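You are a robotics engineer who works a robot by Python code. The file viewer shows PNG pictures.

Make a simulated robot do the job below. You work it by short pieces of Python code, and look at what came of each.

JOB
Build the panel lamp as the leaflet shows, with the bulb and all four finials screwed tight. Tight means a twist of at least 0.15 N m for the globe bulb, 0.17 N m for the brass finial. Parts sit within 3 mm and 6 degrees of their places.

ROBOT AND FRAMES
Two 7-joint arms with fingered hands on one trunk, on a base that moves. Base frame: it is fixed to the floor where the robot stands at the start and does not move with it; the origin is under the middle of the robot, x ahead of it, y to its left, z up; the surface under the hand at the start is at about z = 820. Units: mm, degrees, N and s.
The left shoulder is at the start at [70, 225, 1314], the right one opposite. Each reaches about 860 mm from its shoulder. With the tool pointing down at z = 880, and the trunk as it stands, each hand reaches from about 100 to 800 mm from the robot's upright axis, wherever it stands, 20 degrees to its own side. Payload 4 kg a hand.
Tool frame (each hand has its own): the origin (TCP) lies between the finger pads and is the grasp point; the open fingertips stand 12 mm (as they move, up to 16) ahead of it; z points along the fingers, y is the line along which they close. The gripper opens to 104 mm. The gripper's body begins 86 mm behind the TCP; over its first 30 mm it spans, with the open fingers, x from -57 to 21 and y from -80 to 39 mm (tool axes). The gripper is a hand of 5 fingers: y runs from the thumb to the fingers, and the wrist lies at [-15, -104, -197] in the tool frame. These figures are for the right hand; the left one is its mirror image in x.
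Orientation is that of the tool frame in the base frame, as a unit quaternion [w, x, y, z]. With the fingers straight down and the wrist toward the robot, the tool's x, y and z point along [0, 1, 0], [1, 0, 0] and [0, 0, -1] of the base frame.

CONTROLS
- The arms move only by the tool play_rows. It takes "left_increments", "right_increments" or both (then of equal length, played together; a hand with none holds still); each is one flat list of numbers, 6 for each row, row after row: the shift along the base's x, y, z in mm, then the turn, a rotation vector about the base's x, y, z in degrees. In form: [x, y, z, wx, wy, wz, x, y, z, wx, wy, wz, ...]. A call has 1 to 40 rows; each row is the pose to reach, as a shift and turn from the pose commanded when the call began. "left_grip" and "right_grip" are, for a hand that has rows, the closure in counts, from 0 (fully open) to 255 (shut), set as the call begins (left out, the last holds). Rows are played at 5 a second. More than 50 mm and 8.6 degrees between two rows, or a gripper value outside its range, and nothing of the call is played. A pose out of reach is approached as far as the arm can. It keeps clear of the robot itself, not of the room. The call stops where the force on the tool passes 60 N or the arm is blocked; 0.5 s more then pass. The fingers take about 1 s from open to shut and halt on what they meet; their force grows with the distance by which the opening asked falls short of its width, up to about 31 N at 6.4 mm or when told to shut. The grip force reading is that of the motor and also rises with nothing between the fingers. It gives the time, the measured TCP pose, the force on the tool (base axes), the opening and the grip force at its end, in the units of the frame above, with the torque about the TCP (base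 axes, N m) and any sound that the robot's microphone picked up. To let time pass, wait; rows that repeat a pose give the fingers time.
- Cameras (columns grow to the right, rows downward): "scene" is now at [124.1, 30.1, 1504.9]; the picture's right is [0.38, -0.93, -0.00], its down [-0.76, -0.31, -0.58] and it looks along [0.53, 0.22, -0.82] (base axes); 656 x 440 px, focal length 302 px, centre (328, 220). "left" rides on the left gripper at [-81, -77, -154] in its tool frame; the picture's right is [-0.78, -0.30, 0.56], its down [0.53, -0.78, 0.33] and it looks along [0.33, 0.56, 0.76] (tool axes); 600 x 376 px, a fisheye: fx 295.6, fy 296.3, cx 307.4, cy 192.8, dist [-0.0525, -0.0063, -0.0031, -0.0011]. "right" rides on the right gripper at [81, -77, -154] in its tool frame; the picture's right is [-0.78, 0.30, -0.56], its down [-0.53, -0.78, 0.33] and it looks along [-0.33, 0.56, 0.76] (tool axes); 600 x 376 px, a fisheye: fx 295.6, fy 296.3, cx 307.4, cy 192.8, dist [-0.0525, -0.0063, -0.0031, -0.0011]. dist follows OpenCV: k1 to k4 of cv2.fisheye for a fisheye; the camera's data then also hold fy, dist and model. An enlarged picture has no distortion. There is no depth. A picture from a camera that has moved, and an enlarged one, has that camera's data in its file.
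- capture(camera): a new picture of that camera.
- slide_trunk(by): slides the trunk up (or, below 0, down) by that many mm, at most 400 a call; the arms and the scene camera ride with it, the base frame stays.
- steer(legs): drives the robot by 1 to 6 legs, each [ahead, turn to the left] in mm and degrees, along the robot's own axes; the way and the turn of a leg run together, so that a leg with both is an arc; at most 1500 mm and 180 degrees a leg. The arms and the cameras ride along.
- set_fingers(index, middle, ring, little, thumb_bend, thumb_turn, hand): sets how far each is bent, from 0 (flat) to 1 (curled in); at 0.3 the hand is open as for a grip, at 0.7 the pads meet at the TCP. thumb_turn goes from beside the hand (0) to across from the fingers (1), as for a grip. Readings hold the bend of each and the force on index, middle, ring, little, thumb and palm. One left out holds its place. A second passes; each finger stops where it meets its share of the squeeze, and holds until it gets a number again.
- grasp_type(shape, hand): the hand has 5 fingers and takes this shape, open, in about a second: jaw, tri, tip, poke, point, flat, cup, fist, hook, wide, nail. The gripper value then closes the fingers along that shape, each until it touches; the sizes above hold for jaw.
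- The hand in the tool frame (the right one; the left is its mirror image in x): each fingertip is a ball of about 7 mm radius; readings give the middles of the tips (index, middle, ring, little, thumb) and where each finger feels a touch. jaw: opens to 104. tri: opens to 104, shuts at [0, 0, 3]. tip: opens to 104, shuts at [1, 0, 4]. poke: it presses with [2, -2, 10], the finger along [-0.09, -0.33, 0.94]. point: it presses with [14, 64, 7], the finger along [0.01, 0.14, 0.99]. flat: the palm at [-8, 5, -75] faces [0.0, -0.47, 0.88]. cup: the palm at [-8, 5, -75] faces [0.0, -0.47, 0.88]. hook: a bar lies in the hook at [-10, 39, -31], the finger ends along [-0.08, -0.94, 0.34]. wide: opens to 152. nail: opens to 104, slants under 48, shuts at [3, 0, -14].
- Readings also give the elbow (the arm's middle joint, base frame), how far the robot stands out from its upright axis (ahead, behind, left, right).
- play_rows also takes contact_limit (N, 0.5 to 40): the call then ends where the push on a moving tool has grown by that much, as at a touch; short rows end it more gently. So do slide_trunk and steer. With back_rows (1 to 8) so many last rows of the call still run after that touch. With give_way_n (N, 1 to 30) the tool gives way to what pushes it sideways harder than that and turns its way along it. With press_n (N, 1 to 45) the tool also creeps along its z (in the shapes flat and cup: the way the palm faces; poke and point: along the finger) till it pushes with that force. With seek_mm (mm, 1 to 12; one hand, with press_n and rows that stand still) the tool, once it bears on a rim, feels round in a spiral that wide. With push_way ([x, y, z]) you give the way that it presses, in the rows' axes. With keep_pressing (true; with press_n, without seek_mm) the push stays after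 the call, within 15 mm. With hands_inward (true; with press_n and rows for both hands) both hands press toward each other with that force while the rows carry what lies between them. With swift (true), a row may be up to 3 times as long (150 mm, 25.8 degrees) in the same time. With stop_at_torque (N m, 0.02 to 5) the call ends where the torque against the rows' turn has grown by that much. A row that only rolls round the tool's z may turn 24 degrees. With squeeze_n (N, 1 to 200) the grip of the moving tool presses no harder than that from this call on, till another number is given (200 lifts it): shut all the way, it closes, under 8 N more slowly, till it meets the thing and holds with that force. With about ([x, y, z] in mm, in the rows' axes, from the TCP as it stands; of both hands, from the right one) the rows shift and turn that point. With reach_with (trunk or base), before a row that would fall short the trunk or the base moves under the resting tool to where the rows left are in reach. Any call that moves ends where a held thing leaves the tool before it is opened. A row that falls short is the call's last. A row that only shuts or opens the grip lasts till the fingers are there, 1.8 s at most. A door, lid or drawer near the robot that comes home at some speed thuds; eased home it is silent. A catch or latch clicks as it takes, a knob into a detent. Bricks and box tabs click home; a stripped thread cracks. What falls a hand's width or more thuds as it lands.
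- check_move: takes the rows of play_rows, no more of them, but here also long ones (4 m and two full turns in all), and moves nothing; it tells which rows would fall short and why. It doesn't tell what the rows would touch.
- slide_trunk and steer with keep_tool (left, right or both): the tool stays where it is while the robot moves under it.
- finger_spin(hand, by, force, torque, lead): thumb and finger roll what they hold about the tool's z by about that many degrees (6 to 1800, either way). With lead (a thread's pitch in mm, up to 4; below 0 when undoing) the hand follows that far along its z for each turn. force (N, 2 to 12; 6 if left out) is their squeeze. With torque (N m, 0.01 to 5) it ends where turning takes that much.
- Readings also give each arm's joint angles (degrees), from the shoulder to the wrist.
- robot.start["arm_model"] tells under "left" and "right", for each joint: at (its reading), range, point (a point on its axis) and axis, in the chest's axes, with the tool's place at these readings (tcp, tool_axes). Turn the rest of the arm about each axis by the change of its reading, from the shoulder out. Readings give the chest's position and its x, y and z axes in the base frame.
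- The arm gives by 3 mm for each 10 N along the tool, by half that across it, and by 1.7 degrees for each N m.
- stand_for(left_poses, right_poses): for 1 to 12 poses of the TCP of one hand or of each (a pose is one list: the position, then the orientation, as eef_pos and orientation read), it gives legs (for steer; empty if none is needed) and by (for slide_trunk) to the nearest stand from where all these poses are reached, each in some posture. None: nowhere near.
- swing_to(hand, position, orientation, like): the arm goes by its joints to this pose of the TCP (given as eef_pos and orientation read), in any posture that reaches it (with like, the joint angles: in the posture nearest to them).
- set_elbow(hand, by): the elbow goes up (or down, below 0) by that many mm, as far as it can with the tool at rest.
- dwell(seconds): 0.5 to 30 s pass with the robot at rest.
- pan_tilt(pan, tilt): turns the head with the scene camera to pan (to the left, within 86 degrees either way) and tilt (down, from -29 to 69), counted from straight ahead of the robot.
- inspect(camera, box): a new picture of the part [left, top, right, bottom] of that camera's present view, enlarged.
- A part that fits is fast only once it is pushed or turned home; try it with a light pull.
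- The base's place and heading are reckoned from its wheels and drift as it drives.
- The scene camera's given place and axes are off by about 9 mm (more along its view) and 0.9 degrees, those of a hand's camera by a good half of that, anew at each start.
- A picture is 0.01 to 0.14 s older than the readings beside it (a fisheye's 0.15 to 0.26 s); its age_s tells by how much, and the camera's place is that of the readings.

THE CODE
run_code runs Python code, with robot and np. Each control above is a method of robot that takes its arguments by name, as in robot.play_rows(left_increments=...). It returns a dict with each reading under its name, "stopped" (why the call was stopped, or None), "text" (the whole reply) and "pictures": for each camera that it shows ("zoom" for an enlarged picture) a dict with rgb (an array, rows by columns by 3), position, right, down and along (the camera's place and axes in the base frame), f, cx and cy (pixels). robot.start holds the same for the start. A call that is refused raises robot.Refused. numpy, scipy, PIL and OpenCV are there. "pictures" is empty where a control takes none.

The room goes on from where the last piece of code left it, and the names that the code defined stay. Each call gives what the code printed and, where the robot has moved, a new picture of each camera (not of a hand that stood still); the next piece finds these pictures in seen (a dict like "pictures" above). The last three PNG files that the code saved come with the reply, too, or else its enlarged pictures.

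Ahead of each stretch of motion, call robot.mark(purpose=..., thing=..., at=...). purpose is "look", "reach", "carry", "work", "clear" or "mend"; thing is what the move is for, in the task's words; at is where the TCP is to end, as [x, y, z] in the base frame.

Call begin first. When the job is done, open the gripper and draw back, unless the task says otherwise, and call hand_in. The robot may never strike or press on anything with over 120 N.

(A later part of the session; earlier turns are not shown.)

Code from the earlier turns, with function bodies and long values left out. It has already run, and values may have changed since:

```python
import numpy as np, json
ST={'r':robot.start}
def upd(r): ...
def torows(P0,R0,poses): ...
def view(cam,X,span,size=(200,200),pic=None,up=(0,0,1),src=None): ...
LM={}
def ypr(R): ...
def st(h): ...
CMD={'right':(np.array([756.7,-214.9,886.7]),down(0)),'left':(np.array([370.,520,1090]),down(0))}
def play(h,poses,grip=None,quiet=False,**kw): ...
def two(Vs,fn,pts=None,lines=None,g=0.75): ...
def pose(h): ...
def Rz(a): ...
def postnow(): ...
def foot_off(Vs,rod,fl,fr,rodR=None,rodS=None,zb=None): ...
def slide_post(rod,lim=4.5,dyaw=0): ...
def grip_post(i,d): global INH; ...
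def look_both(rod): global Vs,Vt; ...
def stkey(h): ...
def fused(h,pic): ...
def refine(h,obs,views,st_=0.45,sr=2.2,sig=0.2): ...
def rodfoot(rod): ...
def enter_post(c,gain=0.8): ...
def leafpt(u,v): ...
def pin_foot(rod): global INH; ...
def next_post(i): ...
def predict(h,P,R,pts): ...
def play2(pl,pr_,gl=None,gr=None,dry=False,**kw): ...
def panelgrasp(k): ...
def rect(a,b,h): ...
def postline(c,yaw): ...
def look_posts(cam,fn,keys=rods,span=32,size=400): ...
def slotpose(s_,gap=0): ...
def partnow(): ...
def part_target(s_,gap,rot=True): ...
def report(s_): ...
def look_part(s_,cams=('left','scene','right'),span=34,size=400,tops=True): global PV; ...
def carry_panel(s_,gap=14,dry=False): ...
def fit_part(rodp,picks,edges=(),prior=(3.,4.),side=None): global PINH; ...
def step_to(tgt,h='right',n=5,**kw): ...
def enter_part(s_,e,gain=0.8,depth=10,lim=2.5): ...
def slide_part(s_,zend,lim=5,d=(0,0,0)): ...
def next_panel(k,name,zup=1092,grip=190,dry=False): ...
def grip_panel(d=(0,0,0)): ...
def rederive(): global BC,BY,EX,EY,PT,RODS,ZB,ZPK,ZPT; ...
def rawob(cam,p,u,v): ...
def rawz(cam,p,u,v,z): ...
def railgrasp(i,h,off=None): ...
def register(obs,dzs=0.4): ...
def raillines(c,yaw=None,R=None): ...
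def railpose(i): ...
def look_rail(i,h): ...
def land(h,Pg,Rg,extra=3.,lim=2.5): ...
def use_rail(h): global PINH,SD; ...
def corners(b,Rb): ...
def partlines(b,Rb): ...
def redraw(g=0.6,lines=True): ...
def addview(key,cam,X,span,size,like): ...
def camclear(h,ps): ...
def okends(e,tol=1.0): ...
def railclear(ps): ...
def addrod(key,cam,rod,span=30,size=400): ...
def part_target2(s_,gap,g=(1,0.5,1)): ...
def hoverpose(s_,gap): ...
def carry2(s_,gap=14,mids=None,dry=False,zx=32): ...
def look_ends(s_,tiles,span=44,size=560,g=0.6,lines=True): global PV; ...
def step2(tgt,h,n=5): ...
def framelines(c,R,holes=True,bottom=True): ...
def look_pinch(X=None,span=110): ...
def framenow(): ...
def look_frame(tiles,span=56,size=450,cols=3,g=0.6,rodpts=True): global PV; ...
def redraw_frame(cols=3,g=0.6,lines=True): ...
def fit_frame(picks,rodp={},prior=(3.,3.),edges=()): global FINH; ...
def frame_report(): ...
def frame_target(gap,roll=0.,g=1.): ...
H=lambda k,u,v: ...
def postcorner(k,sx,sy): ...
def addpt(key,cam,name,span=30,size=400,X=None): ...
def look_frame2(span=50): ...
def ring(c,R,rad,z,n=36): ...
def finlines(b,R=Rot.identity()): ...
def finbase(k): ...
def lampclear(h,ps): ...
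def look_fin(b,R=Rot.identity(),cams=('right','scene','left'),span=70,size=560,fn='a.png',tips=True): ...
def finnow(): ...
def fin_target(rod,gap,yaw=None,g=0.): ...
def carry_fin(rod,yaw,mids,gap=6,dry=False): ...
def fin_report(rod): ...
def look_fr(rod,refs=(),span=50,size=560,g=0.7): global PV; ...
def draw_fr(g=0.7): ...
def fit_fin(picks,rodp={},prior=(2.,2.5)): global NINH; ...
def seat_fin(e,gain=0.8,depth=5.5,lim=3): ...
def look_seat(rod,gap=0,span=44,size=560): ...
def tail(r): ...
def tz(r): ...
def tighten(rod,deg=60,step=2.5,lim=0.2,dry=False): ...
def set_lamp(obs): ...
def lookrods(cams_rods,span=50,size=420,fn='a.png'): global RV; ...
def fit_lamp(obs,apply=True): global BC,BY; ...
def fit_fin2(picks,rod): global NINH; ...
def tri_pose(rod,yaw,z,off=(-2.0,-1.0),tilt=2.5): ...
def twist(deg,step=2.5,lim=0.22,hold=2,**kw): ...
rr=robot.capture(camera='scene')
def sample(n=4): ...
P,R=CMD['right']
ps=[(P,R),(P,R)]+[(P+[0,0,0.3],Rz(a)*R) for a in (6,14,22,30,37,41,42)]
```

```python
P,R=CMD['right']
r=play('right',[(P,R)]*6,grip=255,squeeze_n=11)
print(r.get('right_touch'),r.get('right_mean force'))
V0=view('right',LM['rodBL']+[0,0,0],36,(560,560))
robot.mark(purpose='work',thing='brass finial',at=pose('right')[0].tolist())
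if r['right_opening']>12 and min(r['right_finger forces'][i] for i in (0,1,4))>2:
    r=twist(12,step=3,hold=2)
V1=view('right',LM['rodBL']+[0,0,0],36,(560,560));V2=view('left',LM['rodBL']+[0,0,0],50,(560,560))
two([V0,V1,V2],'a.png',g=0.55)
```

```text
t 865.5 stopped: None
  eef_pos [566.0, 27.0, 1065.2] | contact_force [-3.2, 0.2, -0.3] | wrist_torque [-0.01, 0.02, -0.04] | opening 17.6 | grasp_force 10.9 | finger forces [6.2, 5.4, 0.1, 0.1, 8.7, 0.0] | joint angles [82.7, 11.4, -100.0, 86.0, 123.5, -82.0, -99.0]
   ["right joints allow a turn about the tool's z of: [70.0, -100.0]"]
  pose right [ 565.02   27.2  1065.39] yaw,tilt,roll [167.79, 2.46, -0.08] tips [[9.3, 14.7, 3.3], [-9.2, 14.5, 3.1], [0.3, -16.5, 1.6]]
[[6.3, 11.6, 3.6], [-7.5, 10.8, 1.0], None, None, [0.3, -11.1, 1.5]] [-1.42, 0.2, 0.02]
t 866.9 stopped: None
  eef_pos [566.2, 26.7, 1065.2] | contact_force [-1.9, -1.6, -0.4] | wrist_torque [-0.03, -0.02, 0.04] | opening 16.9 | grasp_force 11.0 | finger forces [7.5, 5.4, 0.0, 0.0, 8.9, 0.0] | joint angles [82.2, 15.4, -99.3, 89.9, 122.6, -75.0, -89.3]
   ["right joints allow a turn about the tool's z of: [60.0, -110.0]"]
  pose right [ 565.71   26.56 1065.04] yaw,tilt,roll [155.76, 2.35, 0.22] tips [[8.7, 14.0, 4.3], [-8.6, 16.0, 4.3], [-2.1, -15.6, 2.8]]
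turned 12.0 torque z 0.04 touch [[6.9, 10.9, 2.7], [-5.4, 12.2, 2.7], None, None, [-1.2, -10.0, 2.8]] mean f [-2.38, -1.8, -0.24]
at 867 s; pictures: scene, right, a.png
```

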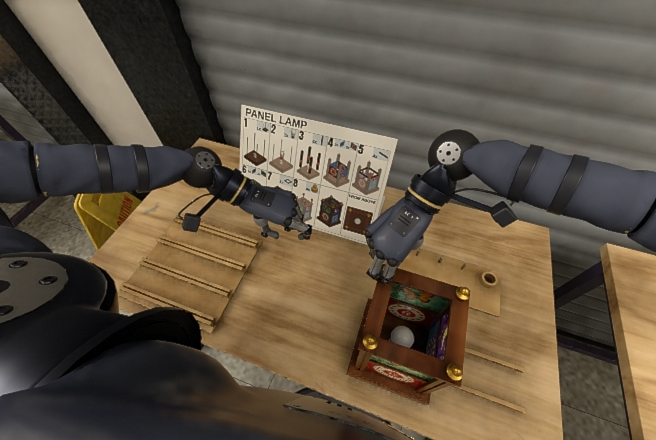

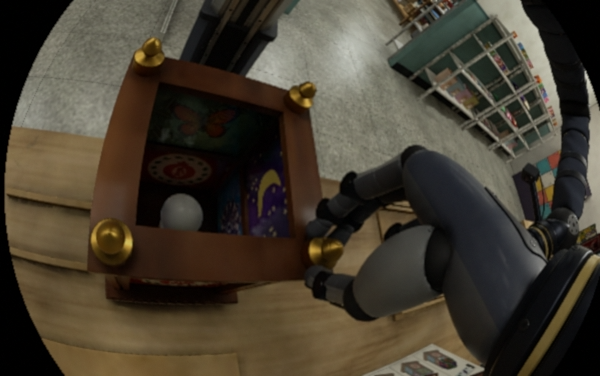

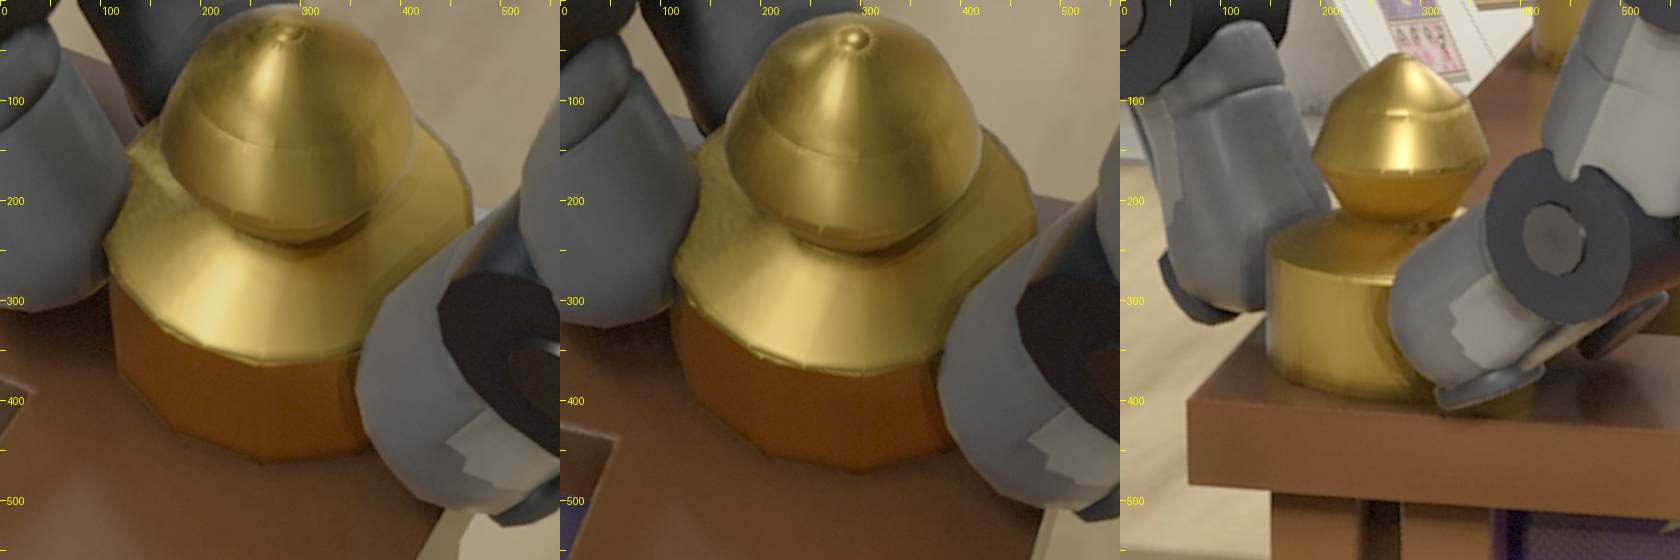

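```python
r=twist(12,step=3,hold=2)
V0=V1;V1=view('right',LM['rodBL']+[0,0,0],36,(560,560));V2=view('left',LM['rodBL']+[0,0,0],50,(560,560))
two([V0,V1,V2],'a.png',g=0.55)
```

```text
t 868.2 stopped: None
  eef_pos [564.7, 27.5, 1065.1] | contact_force [-3.8, -2.8, 0.1] | wrist_torque [0.02, 0.06, 0.05] | opening 14.7 | grasp_force 11.2 | finger forces [4.7, 4.5, 0.0, 0.1, 7.3, 0.1] | joint angles [83.4, 19.6, -100.4, 94.8, 122.6, -66.4, -79.8]
   ["right joints allow a turn about the tool's z of: [50.0, -120.0]"]
  pose right [ 563.93   27.46 1065.3 ] yaw,tilt,roll [143.73, 2.73, 0.19] tips [[9.3, 11.5, 3.5], [-8.8, 13.4, 5.0], [0.1, -12.3, 1.8]]
turned 12.0 torque z 0.05 touch [[8.2, 10.3, 2.3], [-5.7, 11.6, 9.3], None, None, [-0.1, -10.4, 1.1]] mean f [-2.86, -1.28, -0.06]
at 868 s; pictures: scene, right, a.png
```

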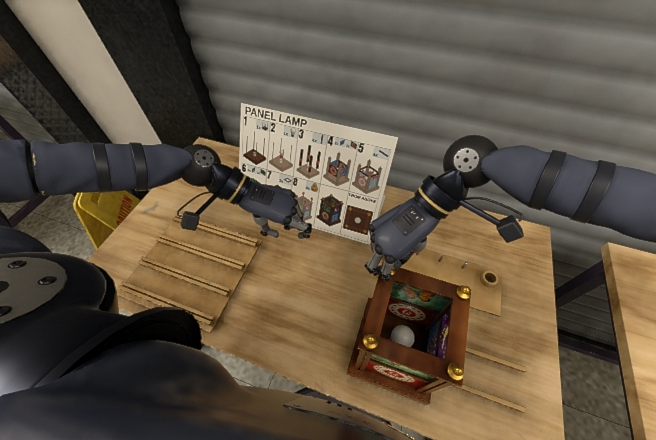

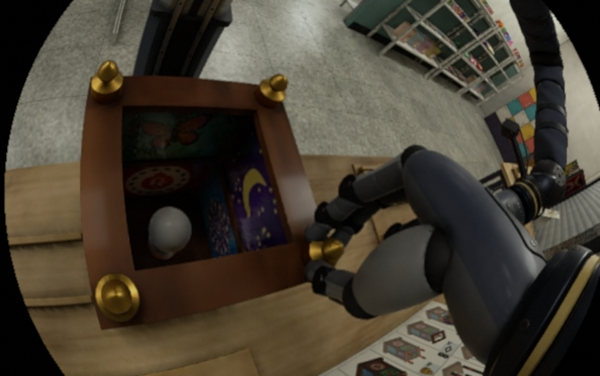

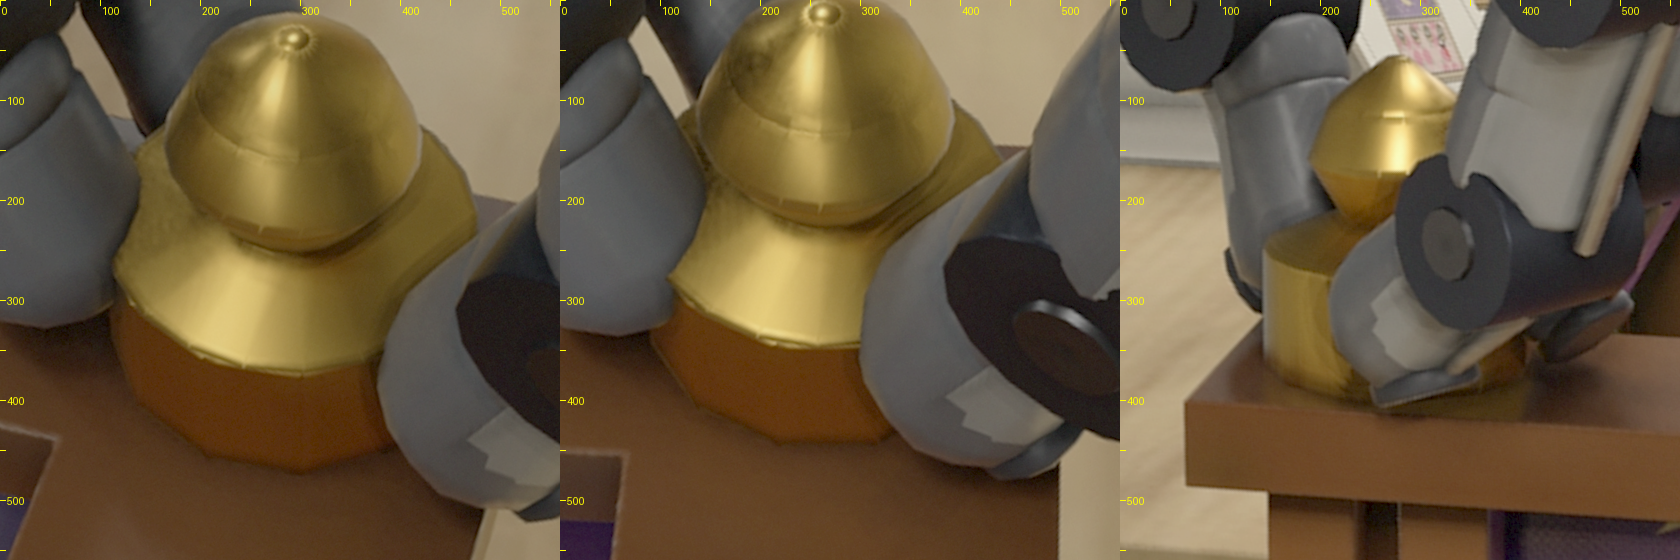

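```python
P,R=CMD['right'];print(P,ypr(R))
robot.mark(purpose='mend',thing='brass finial',at=(P+[-1.6,0,0]).tolist())
R2=Rz(175-ypr(R)[0])*R;P2=P+[-1.6,0,0]
ps=[(P,R),(P+[0,0,1],Rz(3)*R)]+[(P+(P2-P)*a+[0,0,9*min(1,a*1.5)],Rz(a*(175-ypr(R)[0]))*R) for a in (0.3,0.55,0.8,1)]
r=play('right',ps,grip=160)
r=upd(robot.grasp_type(shape='tip',hand='right'));tail(r)
P,R=CMD['right']
r=play('right',[(P+(P2-P)*a,R2) for a in (0.05,0.3,0.7,0.93,1)],grip=170)
Vs=look_fin(LM['rodBL']+[0,0,-7.5])
```

```text
[ 564.6   27.4 1066.4] [144.0, 2.5, -0.0]
t 870.9 stopped: None
  eef_pos [564.3, 26.3, 1077.0] | contact_force [0.2, 0.2, 0.5] | wrist_torque [0.01, -0.01, -0.01] | opening 39.2 | grasp_force 0.1 | finger forces [0.1, 0.0, 0.0, 0.1, 0.0, 0.0] | joint angles [83.9, 9.4, -99.0, 84.9, 124.0, -87.1, -103.0]
   ["right joints allow a turn about the tool's z of: [80.0, -90.0]"]
  pose right [ 563.93   26.98 1076.34] yaw,tilt,roll [174.83, 2.72, -0.03] tips [[9.0, 27.0, 3.2], [-8.4, 26.0, 3.7], [0.5, -27.6, 2.2]]
[]
t 873.9 stopped: None
  eef_pos [564.9, 27.4, 1065.7] | contact_force [-0.3, 0.2, 0.3] | wrist_torque [-0.03, 0.01, -0.03] | opening 33.3 | grasp_force 0.1 | finger forces [0.0, 0.0, 0.0, 0.0, 0.1, 0.0] | joint angles [82.9, 9.2, -99.4, 84.3, 123.2, -86.7, -103.4]
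   ["right joints allow a turn about the tool's z of: [80.0, -90.0]"]
  pose right [ 564.73   26.79 1065.56] yaw,tilt,roll [174.76, 2.63, 0.07] tips [[0.2, 23.5, 4.6], [-9.3, -4.1, -47.2], [0.2, -25.9, 2.8]]
at 874 s; pictures: scene, right, a.png
```

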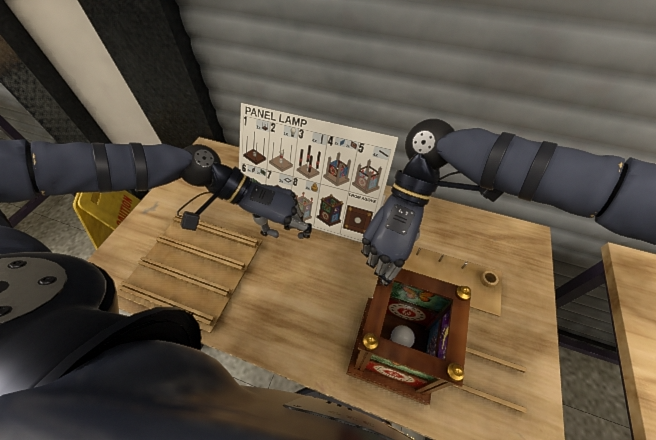

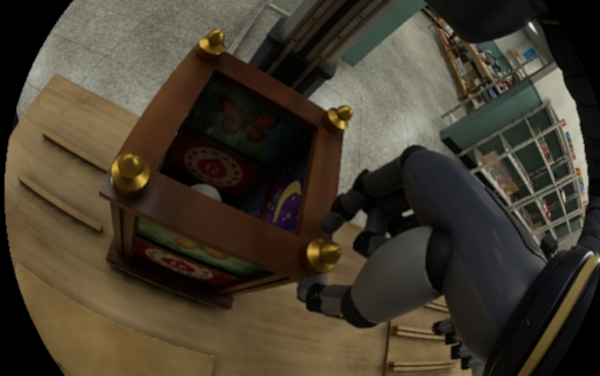

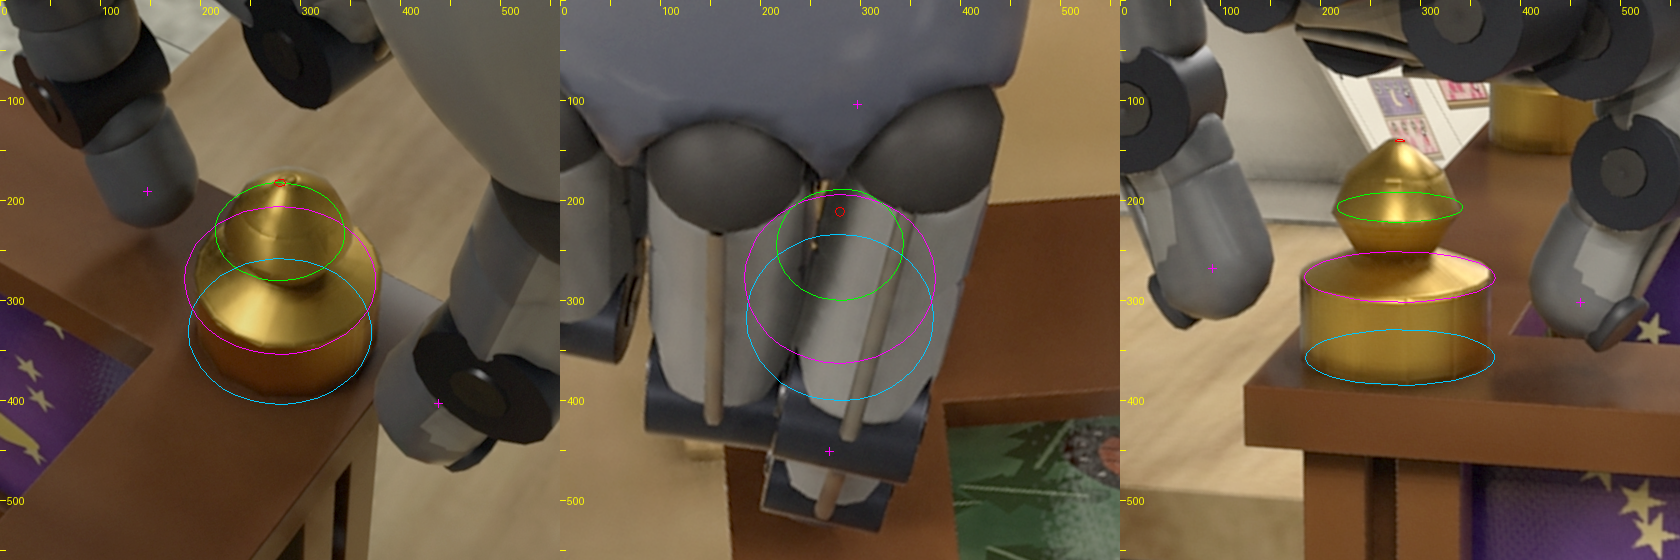

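```python
P,R=CMD['right']
r=play('right',[(P+[0,0,-1.3],R)]*6,grip=255,squeeze_n=10)
print(r.get('right_touch'),r.get('right_mean force'))
V0=view('right',LM['rodBL']+[0,0,0],36,(560,560))
robot.mark(purpose='work',thing='brass finial',at=pose('right')[0].tolist())
if r['right_opening']>14 and min(r['right_finger forces'][i] for i in (0,4))>4 and abs(r['right_mean force'][2])<1.5:
    r=twist(10,step=2.5,hold=2)
V1=view('right',LM['rodBL']+[0,0,0],36,(560,560));V2=view('left',LM['rodBL']+[0,0,0],50,(560,560))
two([V0,V1,V2],'a.png',g=0.55)
```

```text
t 875.6 stopped: None
  eef_pos [565.0, 27.5, 1065.0] | contact_force [2.2, 0.8, 4.2] | wrist_torque [0.06, -0.06, 0.01] | opening 11.4 | grasp_force 1.6 | finger forces [0.0, 0.0, 0.0, 0.0, 0.0, 0.1] | joint angles [82.9, 9.1, -99.4, 84.3, 123.0, -86.6, -103.4]
   ["right joints allow a turn about the tool's z of: [80.0, -90.0]"]
  pose right [ 564.98   27.61 1064.99] yaw,tilt,roll [174.71, 2.43, 0.02] tips [[1.0, 13.0, 3.8], [-7.6, -2.3, -53.1], [-0.4, -12.6, 3.0]]
None [0.34, 0.54, 1.89]
at 876 s; pictures: scene, right, a.png
```

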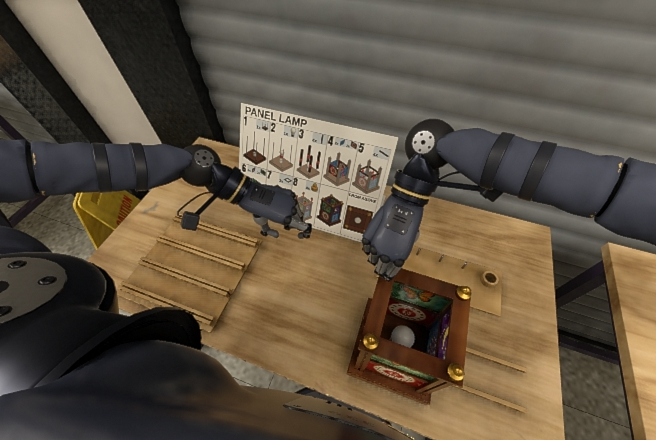

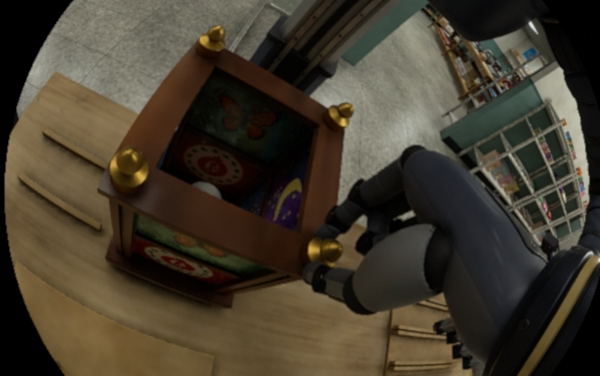

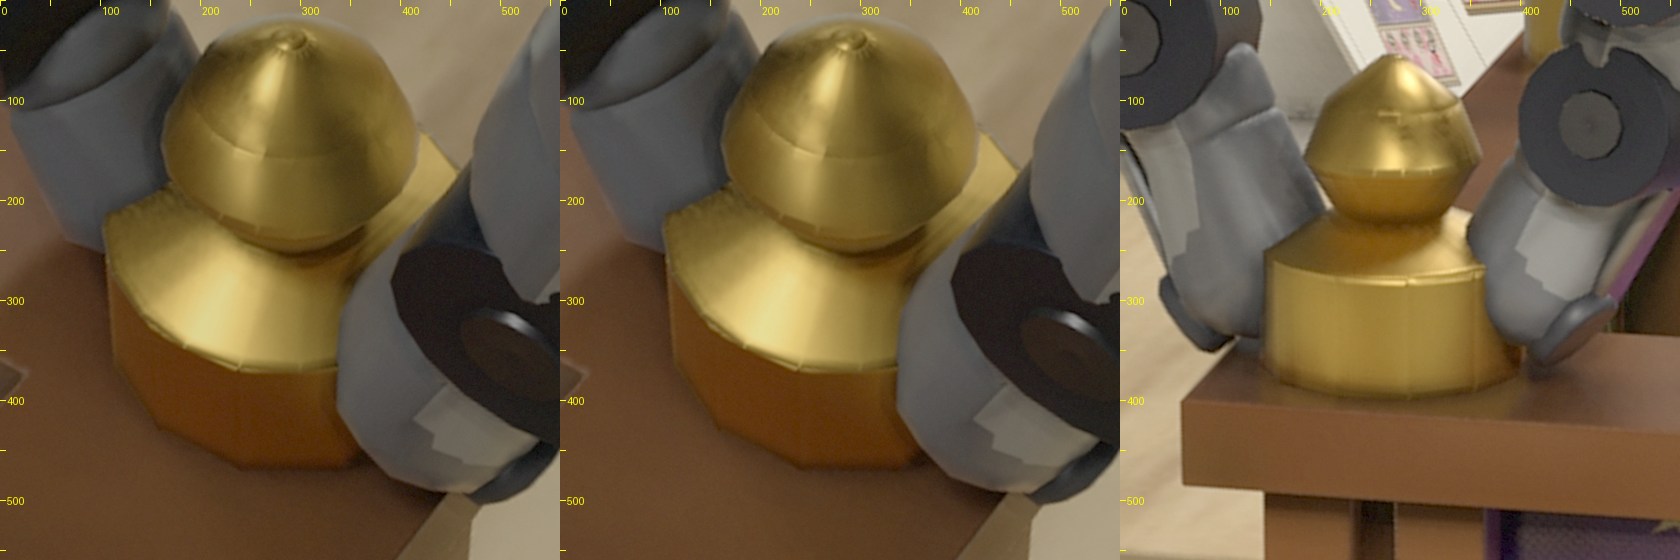

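```python
P,R=CMD['right']
robot.mark(purpose='mend',thing='brass finial',at=(P+[0,0,2]).tolist())
r=play('right',[(P+[0,0,2.0],R)]*4,squeeze_n=8)
print(r.get('right_touch'),r.get('right_mean force'))
V1=view('right',LM['rodBL']+[0,0,0],36,(560,560));V2=view('left',LM['rodBL']+[0,0,0],50,(560,560))
two([V0,V1,V2],'a.png',g=0.55)
```

```text
t 876.9 stopped: None
  eef_pos [564.8, 27.5, 1065.3] | contact_force [1.5, 1.2, -3.5] | wrist_torque [-0.08, 0.0, 0.0] | opening 11.3 | grasp_force 8.1 | finger forces [6.7, 0.0, 0.1, 0.1, 6.5, 0.0] | joint angles [82.9, 9.2, -99.4, 84.4, 123.0, -86.6, -103.3]
   ["right joints allow a turn about the tool's z of: [80.0, -90.0]"]
  pose right [ 564.86   27.68 1065.29] yaw,tilt,roll [174.71, 2.45, 0.05] tips [[1.0, 13.0, 3.8], [-9.2, -4.0, -56.6], [-0.4, -12.6, 3.0]]
[[1.7, 11.9, 3.8], None, None, None, [0.2, -10.5, 1.1]] [1.59, 1.34, -2.01]
at 877 s; pictures: scene, a.png
```

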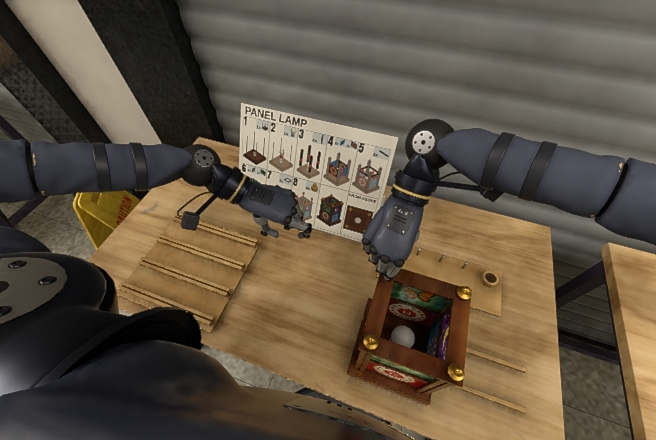

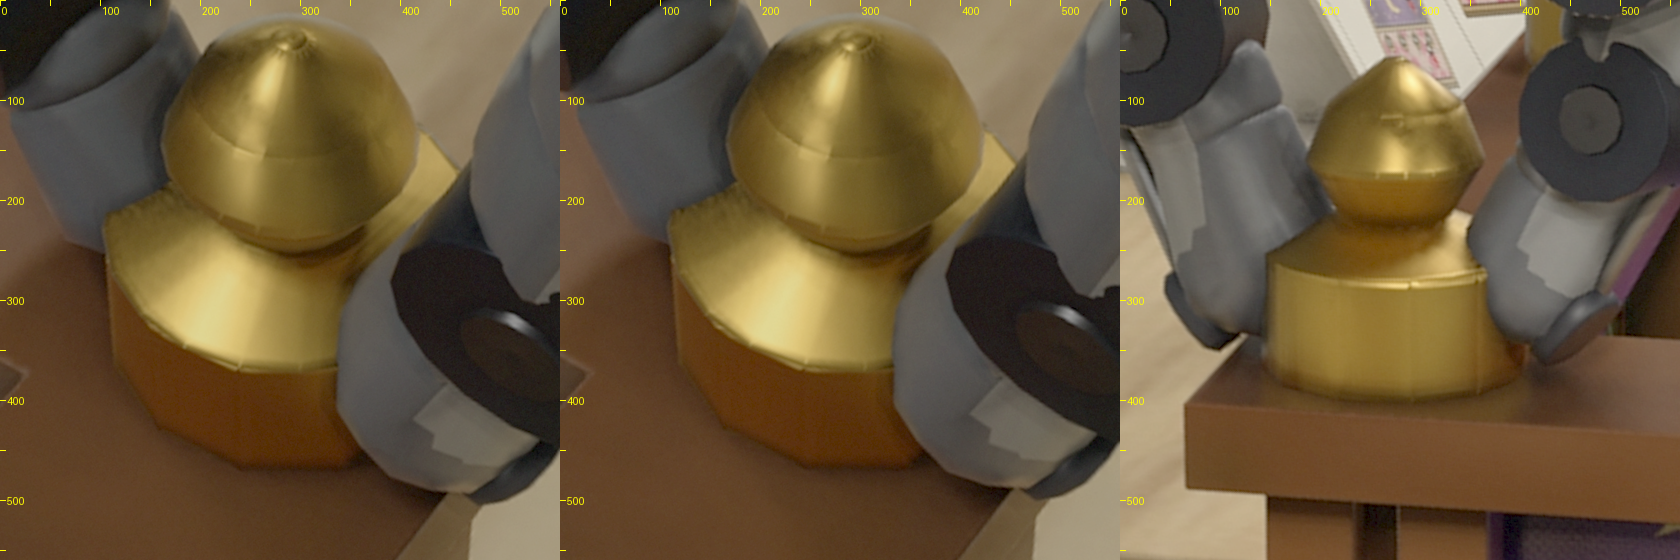

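```python
P,R=CMD['right'];CMD['right']=(P,R)
robot.mark(purpose='work',thing='brass finial',at=pose('right')[0].tolist())
ps=[(P+[0,0,-0.6],Rz(-a)*R) for a in (2.5,5,7.5,10,10,10)]
r=play('right',ps,stop_at_torque=0.24);print(r.get('right_touch'),r.get('right_mean force'))
V0=V1;V1=view('right',LM['rodBL']+[0,0,0],36,(560,560));V2=view('left',LM['rodBL']+[0,0,0],50,(560,560))
two([V0,V1,V2],'a.png',g=0.55)
```

```text
t 878.3 stopped: None
  eef_pos [564.6, 25.8, 1065.2] | contact_force [0.8, 0.6, -1.5] | wrist_torque [-0.04, -0.04, 0.03] | opening 10.1 | grasp_force 7.4 | finger forces [7.3, 0.1, 0.0, 0.1, 7.4, 0.0] | joint angles [83.7, 12.5, -99.8, 87.6, 124.2, -80.5, -96.0]
   ["right joints allow a turn about the tool's z of: [70.0, -100.0]"]
  pose right [ 564.42   26.36 1065.4 ] yaw,tilt,roll [164.84, 2.33, 0.19] tips [[1.0, 13.0, 3.8], [-8.1, -2.0, -58.8], [-1.4, -12.6, 2.5]]
[[0.5, 12.0, 3.0], None, None, None, [-2.6, -11.0, 1.2]] [0.52, -0.22, -0.25]
at 878 s; pictures: scene, right, a.png
```

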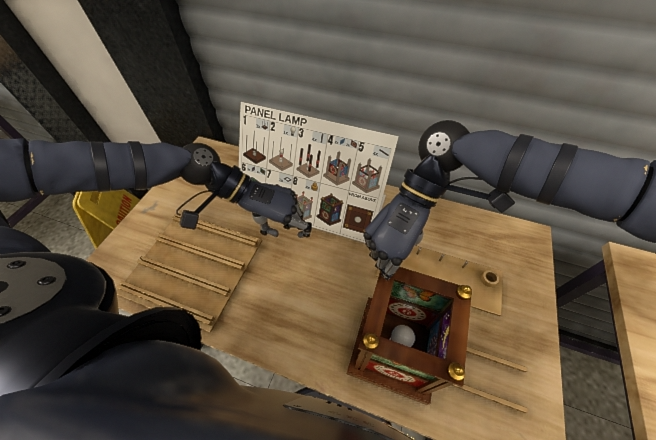

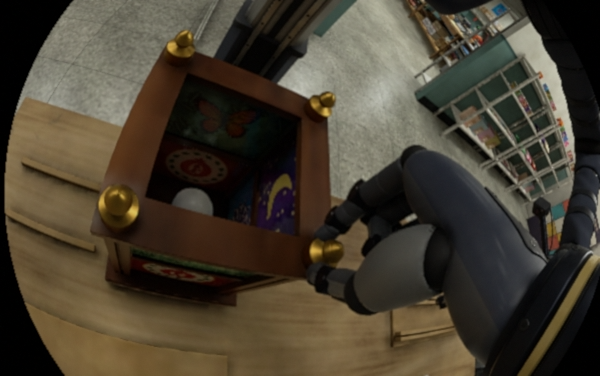

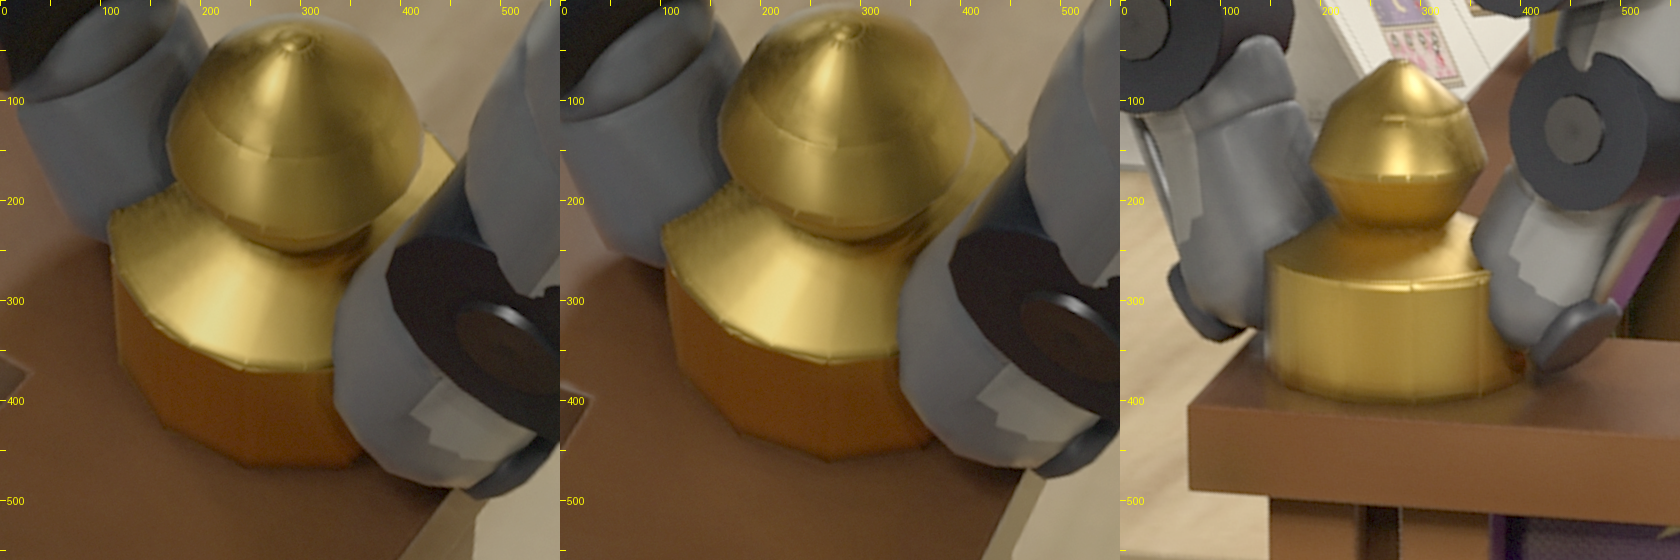

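```python
P,R=CMD['right'];print(P,ypr(R))
robot.mark(purpose='mend',thing='brass finial',at=P.tolist())
P2=np.r_[P[:2],1066.0];dy=190-ypr(R)[0]
ps=[(P,R),(P,R)]+[(P+(P2-P)*a,Rz(a*dy)*R) for a in (0.2,0.5,0.8,1,1)]
r=play('right',ps,grip=178)
P,R=CMD['right']
r=play('right',[(P,R)]*5,grip=255,squeeze_n=7)
print(r.get('right_touch'),r.get('right_mean force'))
def shots():
    global V0,V1
    V0=V1;V1=view('right',pose('right')[0]+[0,0,-5],44,(560,560));V2=view('left',LM[CUR]+[0,0,0],56,(560,560))
    two([V0,V1,V2],'a.png',g=0.55)
CUR='rodBL';shots()
```

```text
[ 563.    27.4 1066.5] [165.0, 2.5, 0.0]
t 880.7 stopped: None
  eef_pos [564.0, 27.4, 1065.6] | contact_force [-0.3, -0.1, 0.3] | wrist_torque [0.02, -0.02, -0.02] | opening 30.6 | grasp_force 0.1 | finger forces [0.0, 0.0, 0.0, 0.0, 0.1, 0.0] | joint angles [82.9, 4.3, -100.2, 80.6, 121.1, -94.5, -114.6]
   ["right joints allow a turn about the tool's z of: [100.0, -80.0]"]
  pose right [ 563.6    26.87 1065.39] yaw,tilt,roll [-170.19, 2.67, -0.15] tips [[-0.6, 22.7, 4.3], [-9.4, -3.4, -46.7], [-0.3, -24.6, 2.9]]
t 882.5 stopped: None
  eef_pos [563.7, 27.2, 1065.1] | contact_force [-1.7, -0.1, 0.3] | wrist_torque [-0.03, 0.05, -0.03] | opening 18.5 | grasp_force 7.3 | finger forces [6.8, 0.0, 0.0, 0.0, 5.5, 0.0] | joint angles [82.9, 4.3, -100.2, 80.7, 121.1, -94.4, -114.5]
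   ["right joints allow a turn about the tool's z of: [100.0, -80.0]"]
  pose right [ 563.62   27.47 1064.85] yaw,tilt,roll [-170.37, 2.74, -0.09] tips [[0.6, 16.6, 3.7], [-8.3, -3.1, -55.4], [0.5, -16.9, 2.9]]
[[0.9, 11.8, 2.9], None, None, None, [-0.1, -12.0, 0.7]] [-0.86, 0.1, 0.1]
at 883 s; pictures: scene, right, a.png
```

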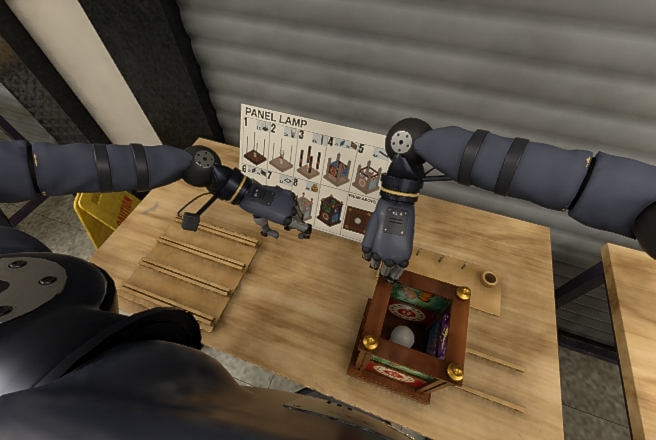

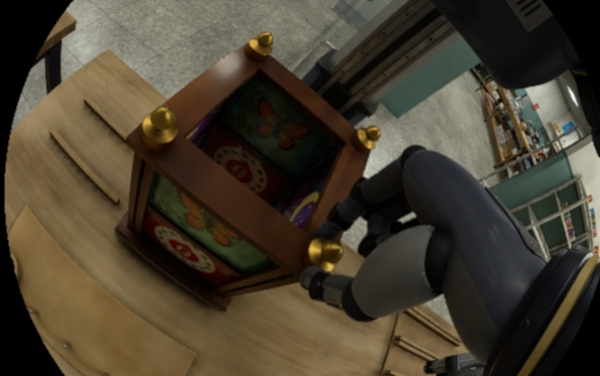

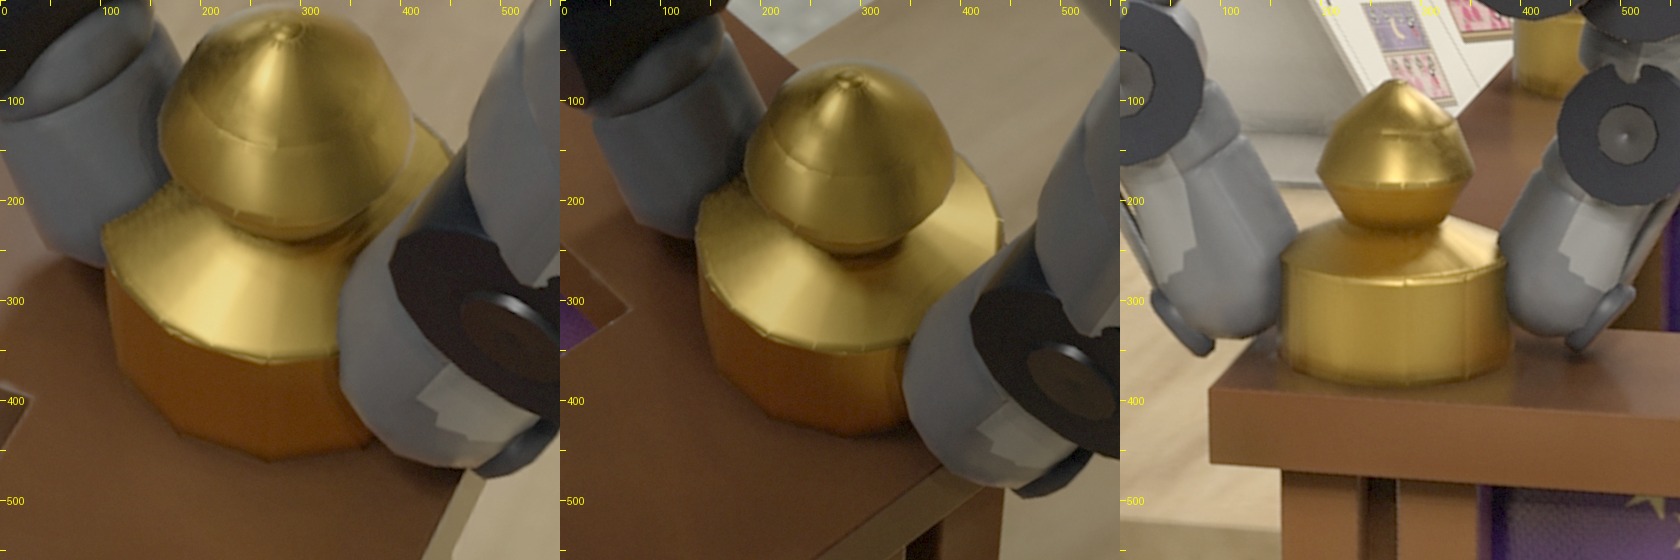

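```python
robot.mark(purpose='work',thing='brass finial',at=pose('right')[0].tolist())
def tw(deg,step=4,hold=1,lim=0.3,**kw):
    P,R=CMD['right'];n=max(1,int(round(abs(deg)/step)))
    ps=[(P,Rz(-deg*(k+1)/n)*R) for k in range(n)];ps+=[ps[-1]]*hold
    r=play('right',ps,quiet=True,stop_at_torque=lim,**kw);ft=r['right_fingertips'];ff=r['right_finger forces']
    print('t',r['t'],'yaw %.1f'%(ypr(pose('right')[1])[0]%360),'T',r['right_wrist_torque'],'F',r['right_contact_force'],'open',r['right_opening'],'motor',r['right_grasp_force'],'N',ff[0],ff[1],ff[4],'tips',ft[0],ft[4],'touch',r.get('right_touch'),r['stopped'],r.get('sound'))
    return r
for k in range(3):
    r=tw(8)
    if r['right_opening']<15.5 or r['stopped'] or tz(r)>0.2 or min(r['right_finger forces'][0],r['right_finger forces'][4])<3: break
shots()
```

```text
t 883.6 yaw 182.0 T [-0.01, -0.02, 0.04] F [-1.1, -1.3, 0.8] open 19.0 motor 3.1 N 3.5 0.1 2.3 tips [-0.7, 15.9, 3.6] [0.3, -18.4, 3.4] touch [[-0.7, 11.9, 2.3], None, None, None, [-0.9, -11.3, 0.5]] None None
at 884 s; pictures: scene, right, a.png
```

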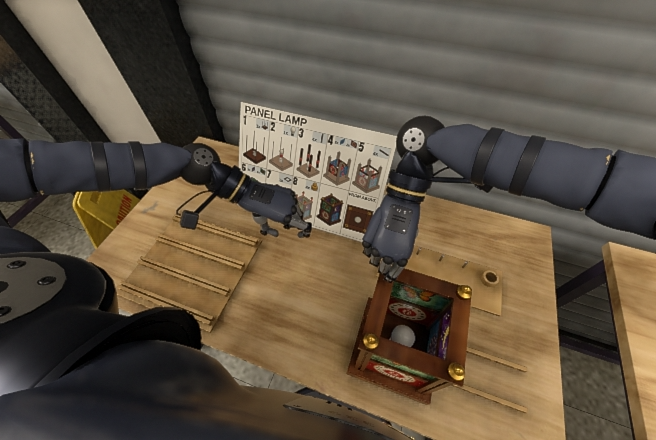

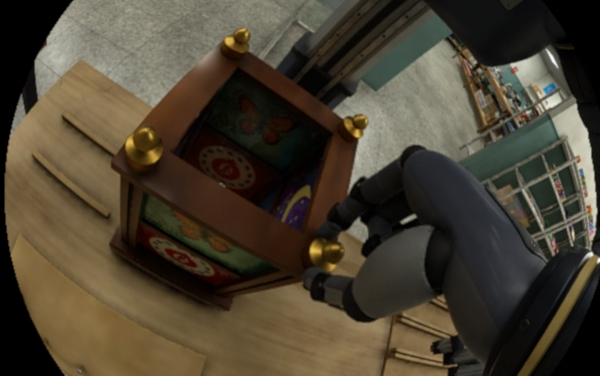

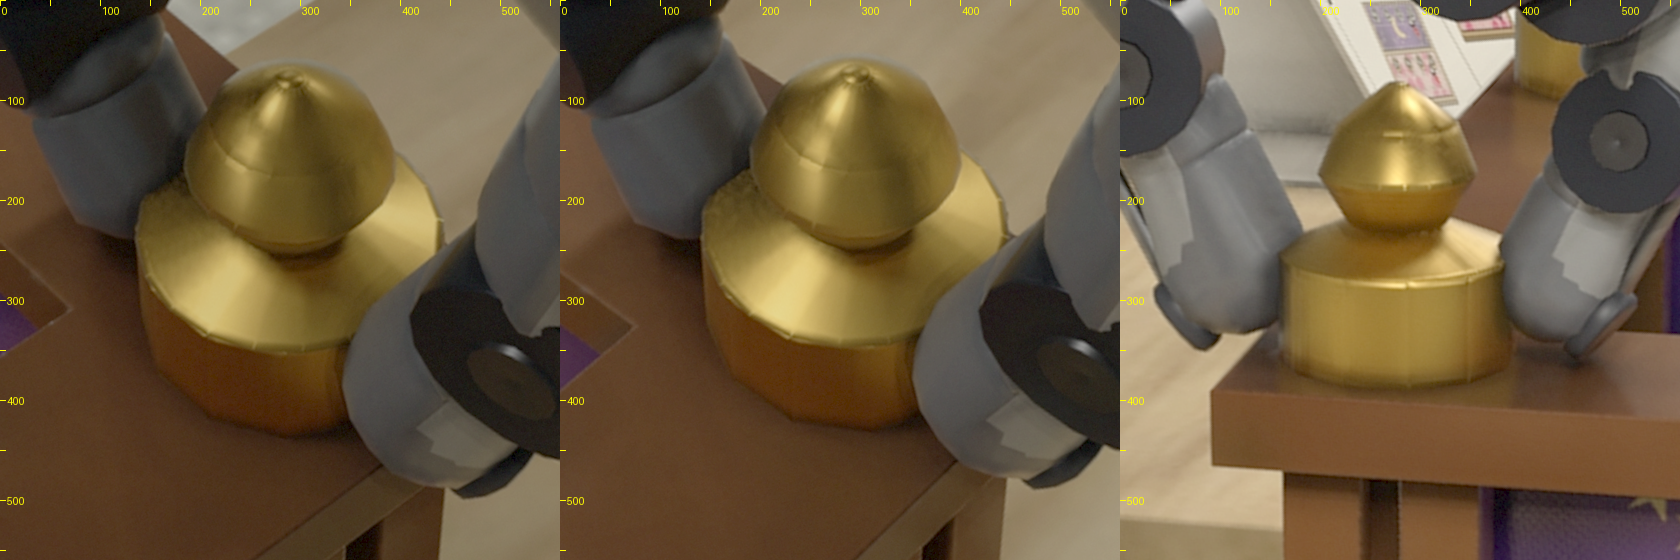

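```python
r=tw(8,step=2,hold=3)
shots()
```

```text
t 885.1 yaw 173.8 T [0.02, 0.0, 0.02] F [-0.7, -0.7, 0.1] open 16.8 motor 3.4 N 2.7 0.0 2.0 tips [0.3, 15.4, 3.8] [-0.3, -16.7, 2.0] touch [[-0.5, 12.3, 3.5], None, None, None, [0.8, -12.7, 2.3]] None None
at 885 s; pictures: scene, right, a.png
```

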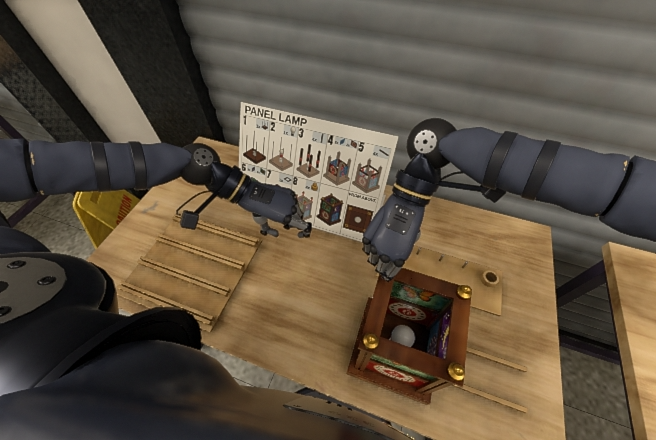

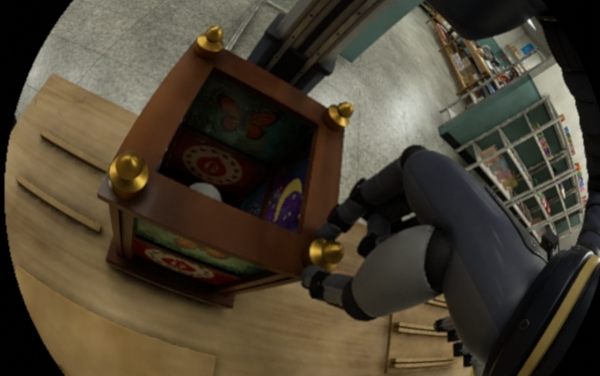

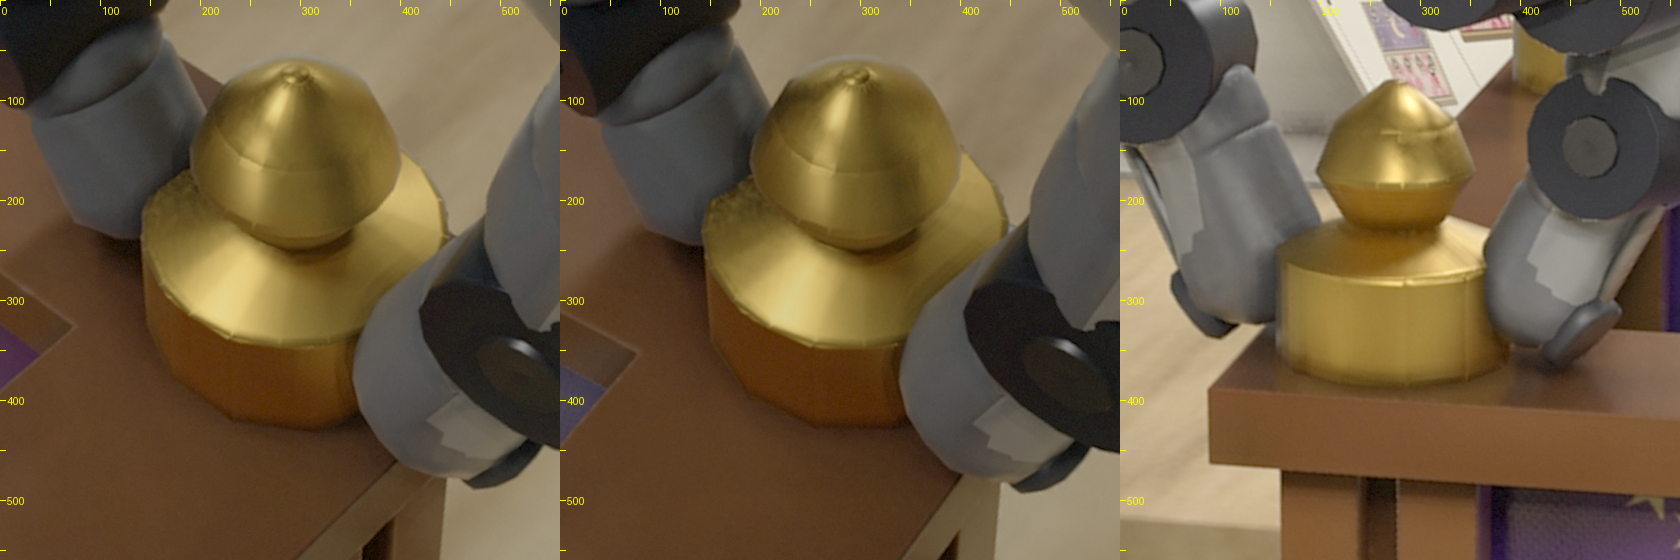

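```python
def face(rod,cam='left',span=30,size=600): return view(cam,LM[rod]+[0,0,3],span,(size,size))
A0=face('rodBL');S0=face('rodBL','right')
r=upd(robot.finger_spin(hand='right',by=90,force=10))
CMD['right']=pose('right');tail(r);st('right');print(r['t'],r['right_wrist_torque'],r['right_contact_force'],r['right_opening'])
A1=face('rodBL');S1=face('rodBL','right')
two([A0,A1],'a.png',g=0.6);two([S0,S1],'b.png',g=0.6)
```

```text
['fingers rolled: 73.0', 'strokes: 2', 'stopped: it turns too hard, or the strokes slip, at about 0.23 N m']
  pose right [ 564.4    27.16 1065.7 ] yaw,tilt,roll [173.84, 2.29, -0.06] tips [[1.7, 19.9, 4.2], [-8.0, -3.5, -47.1], [-0.6, -20.3, 3.2]]
890.1 [-0.04, -0.03, 0.01] [-0.9, 0.7, -0.2] 27.4
at 890 s; pictures: scene, right, a.png, b.png
```

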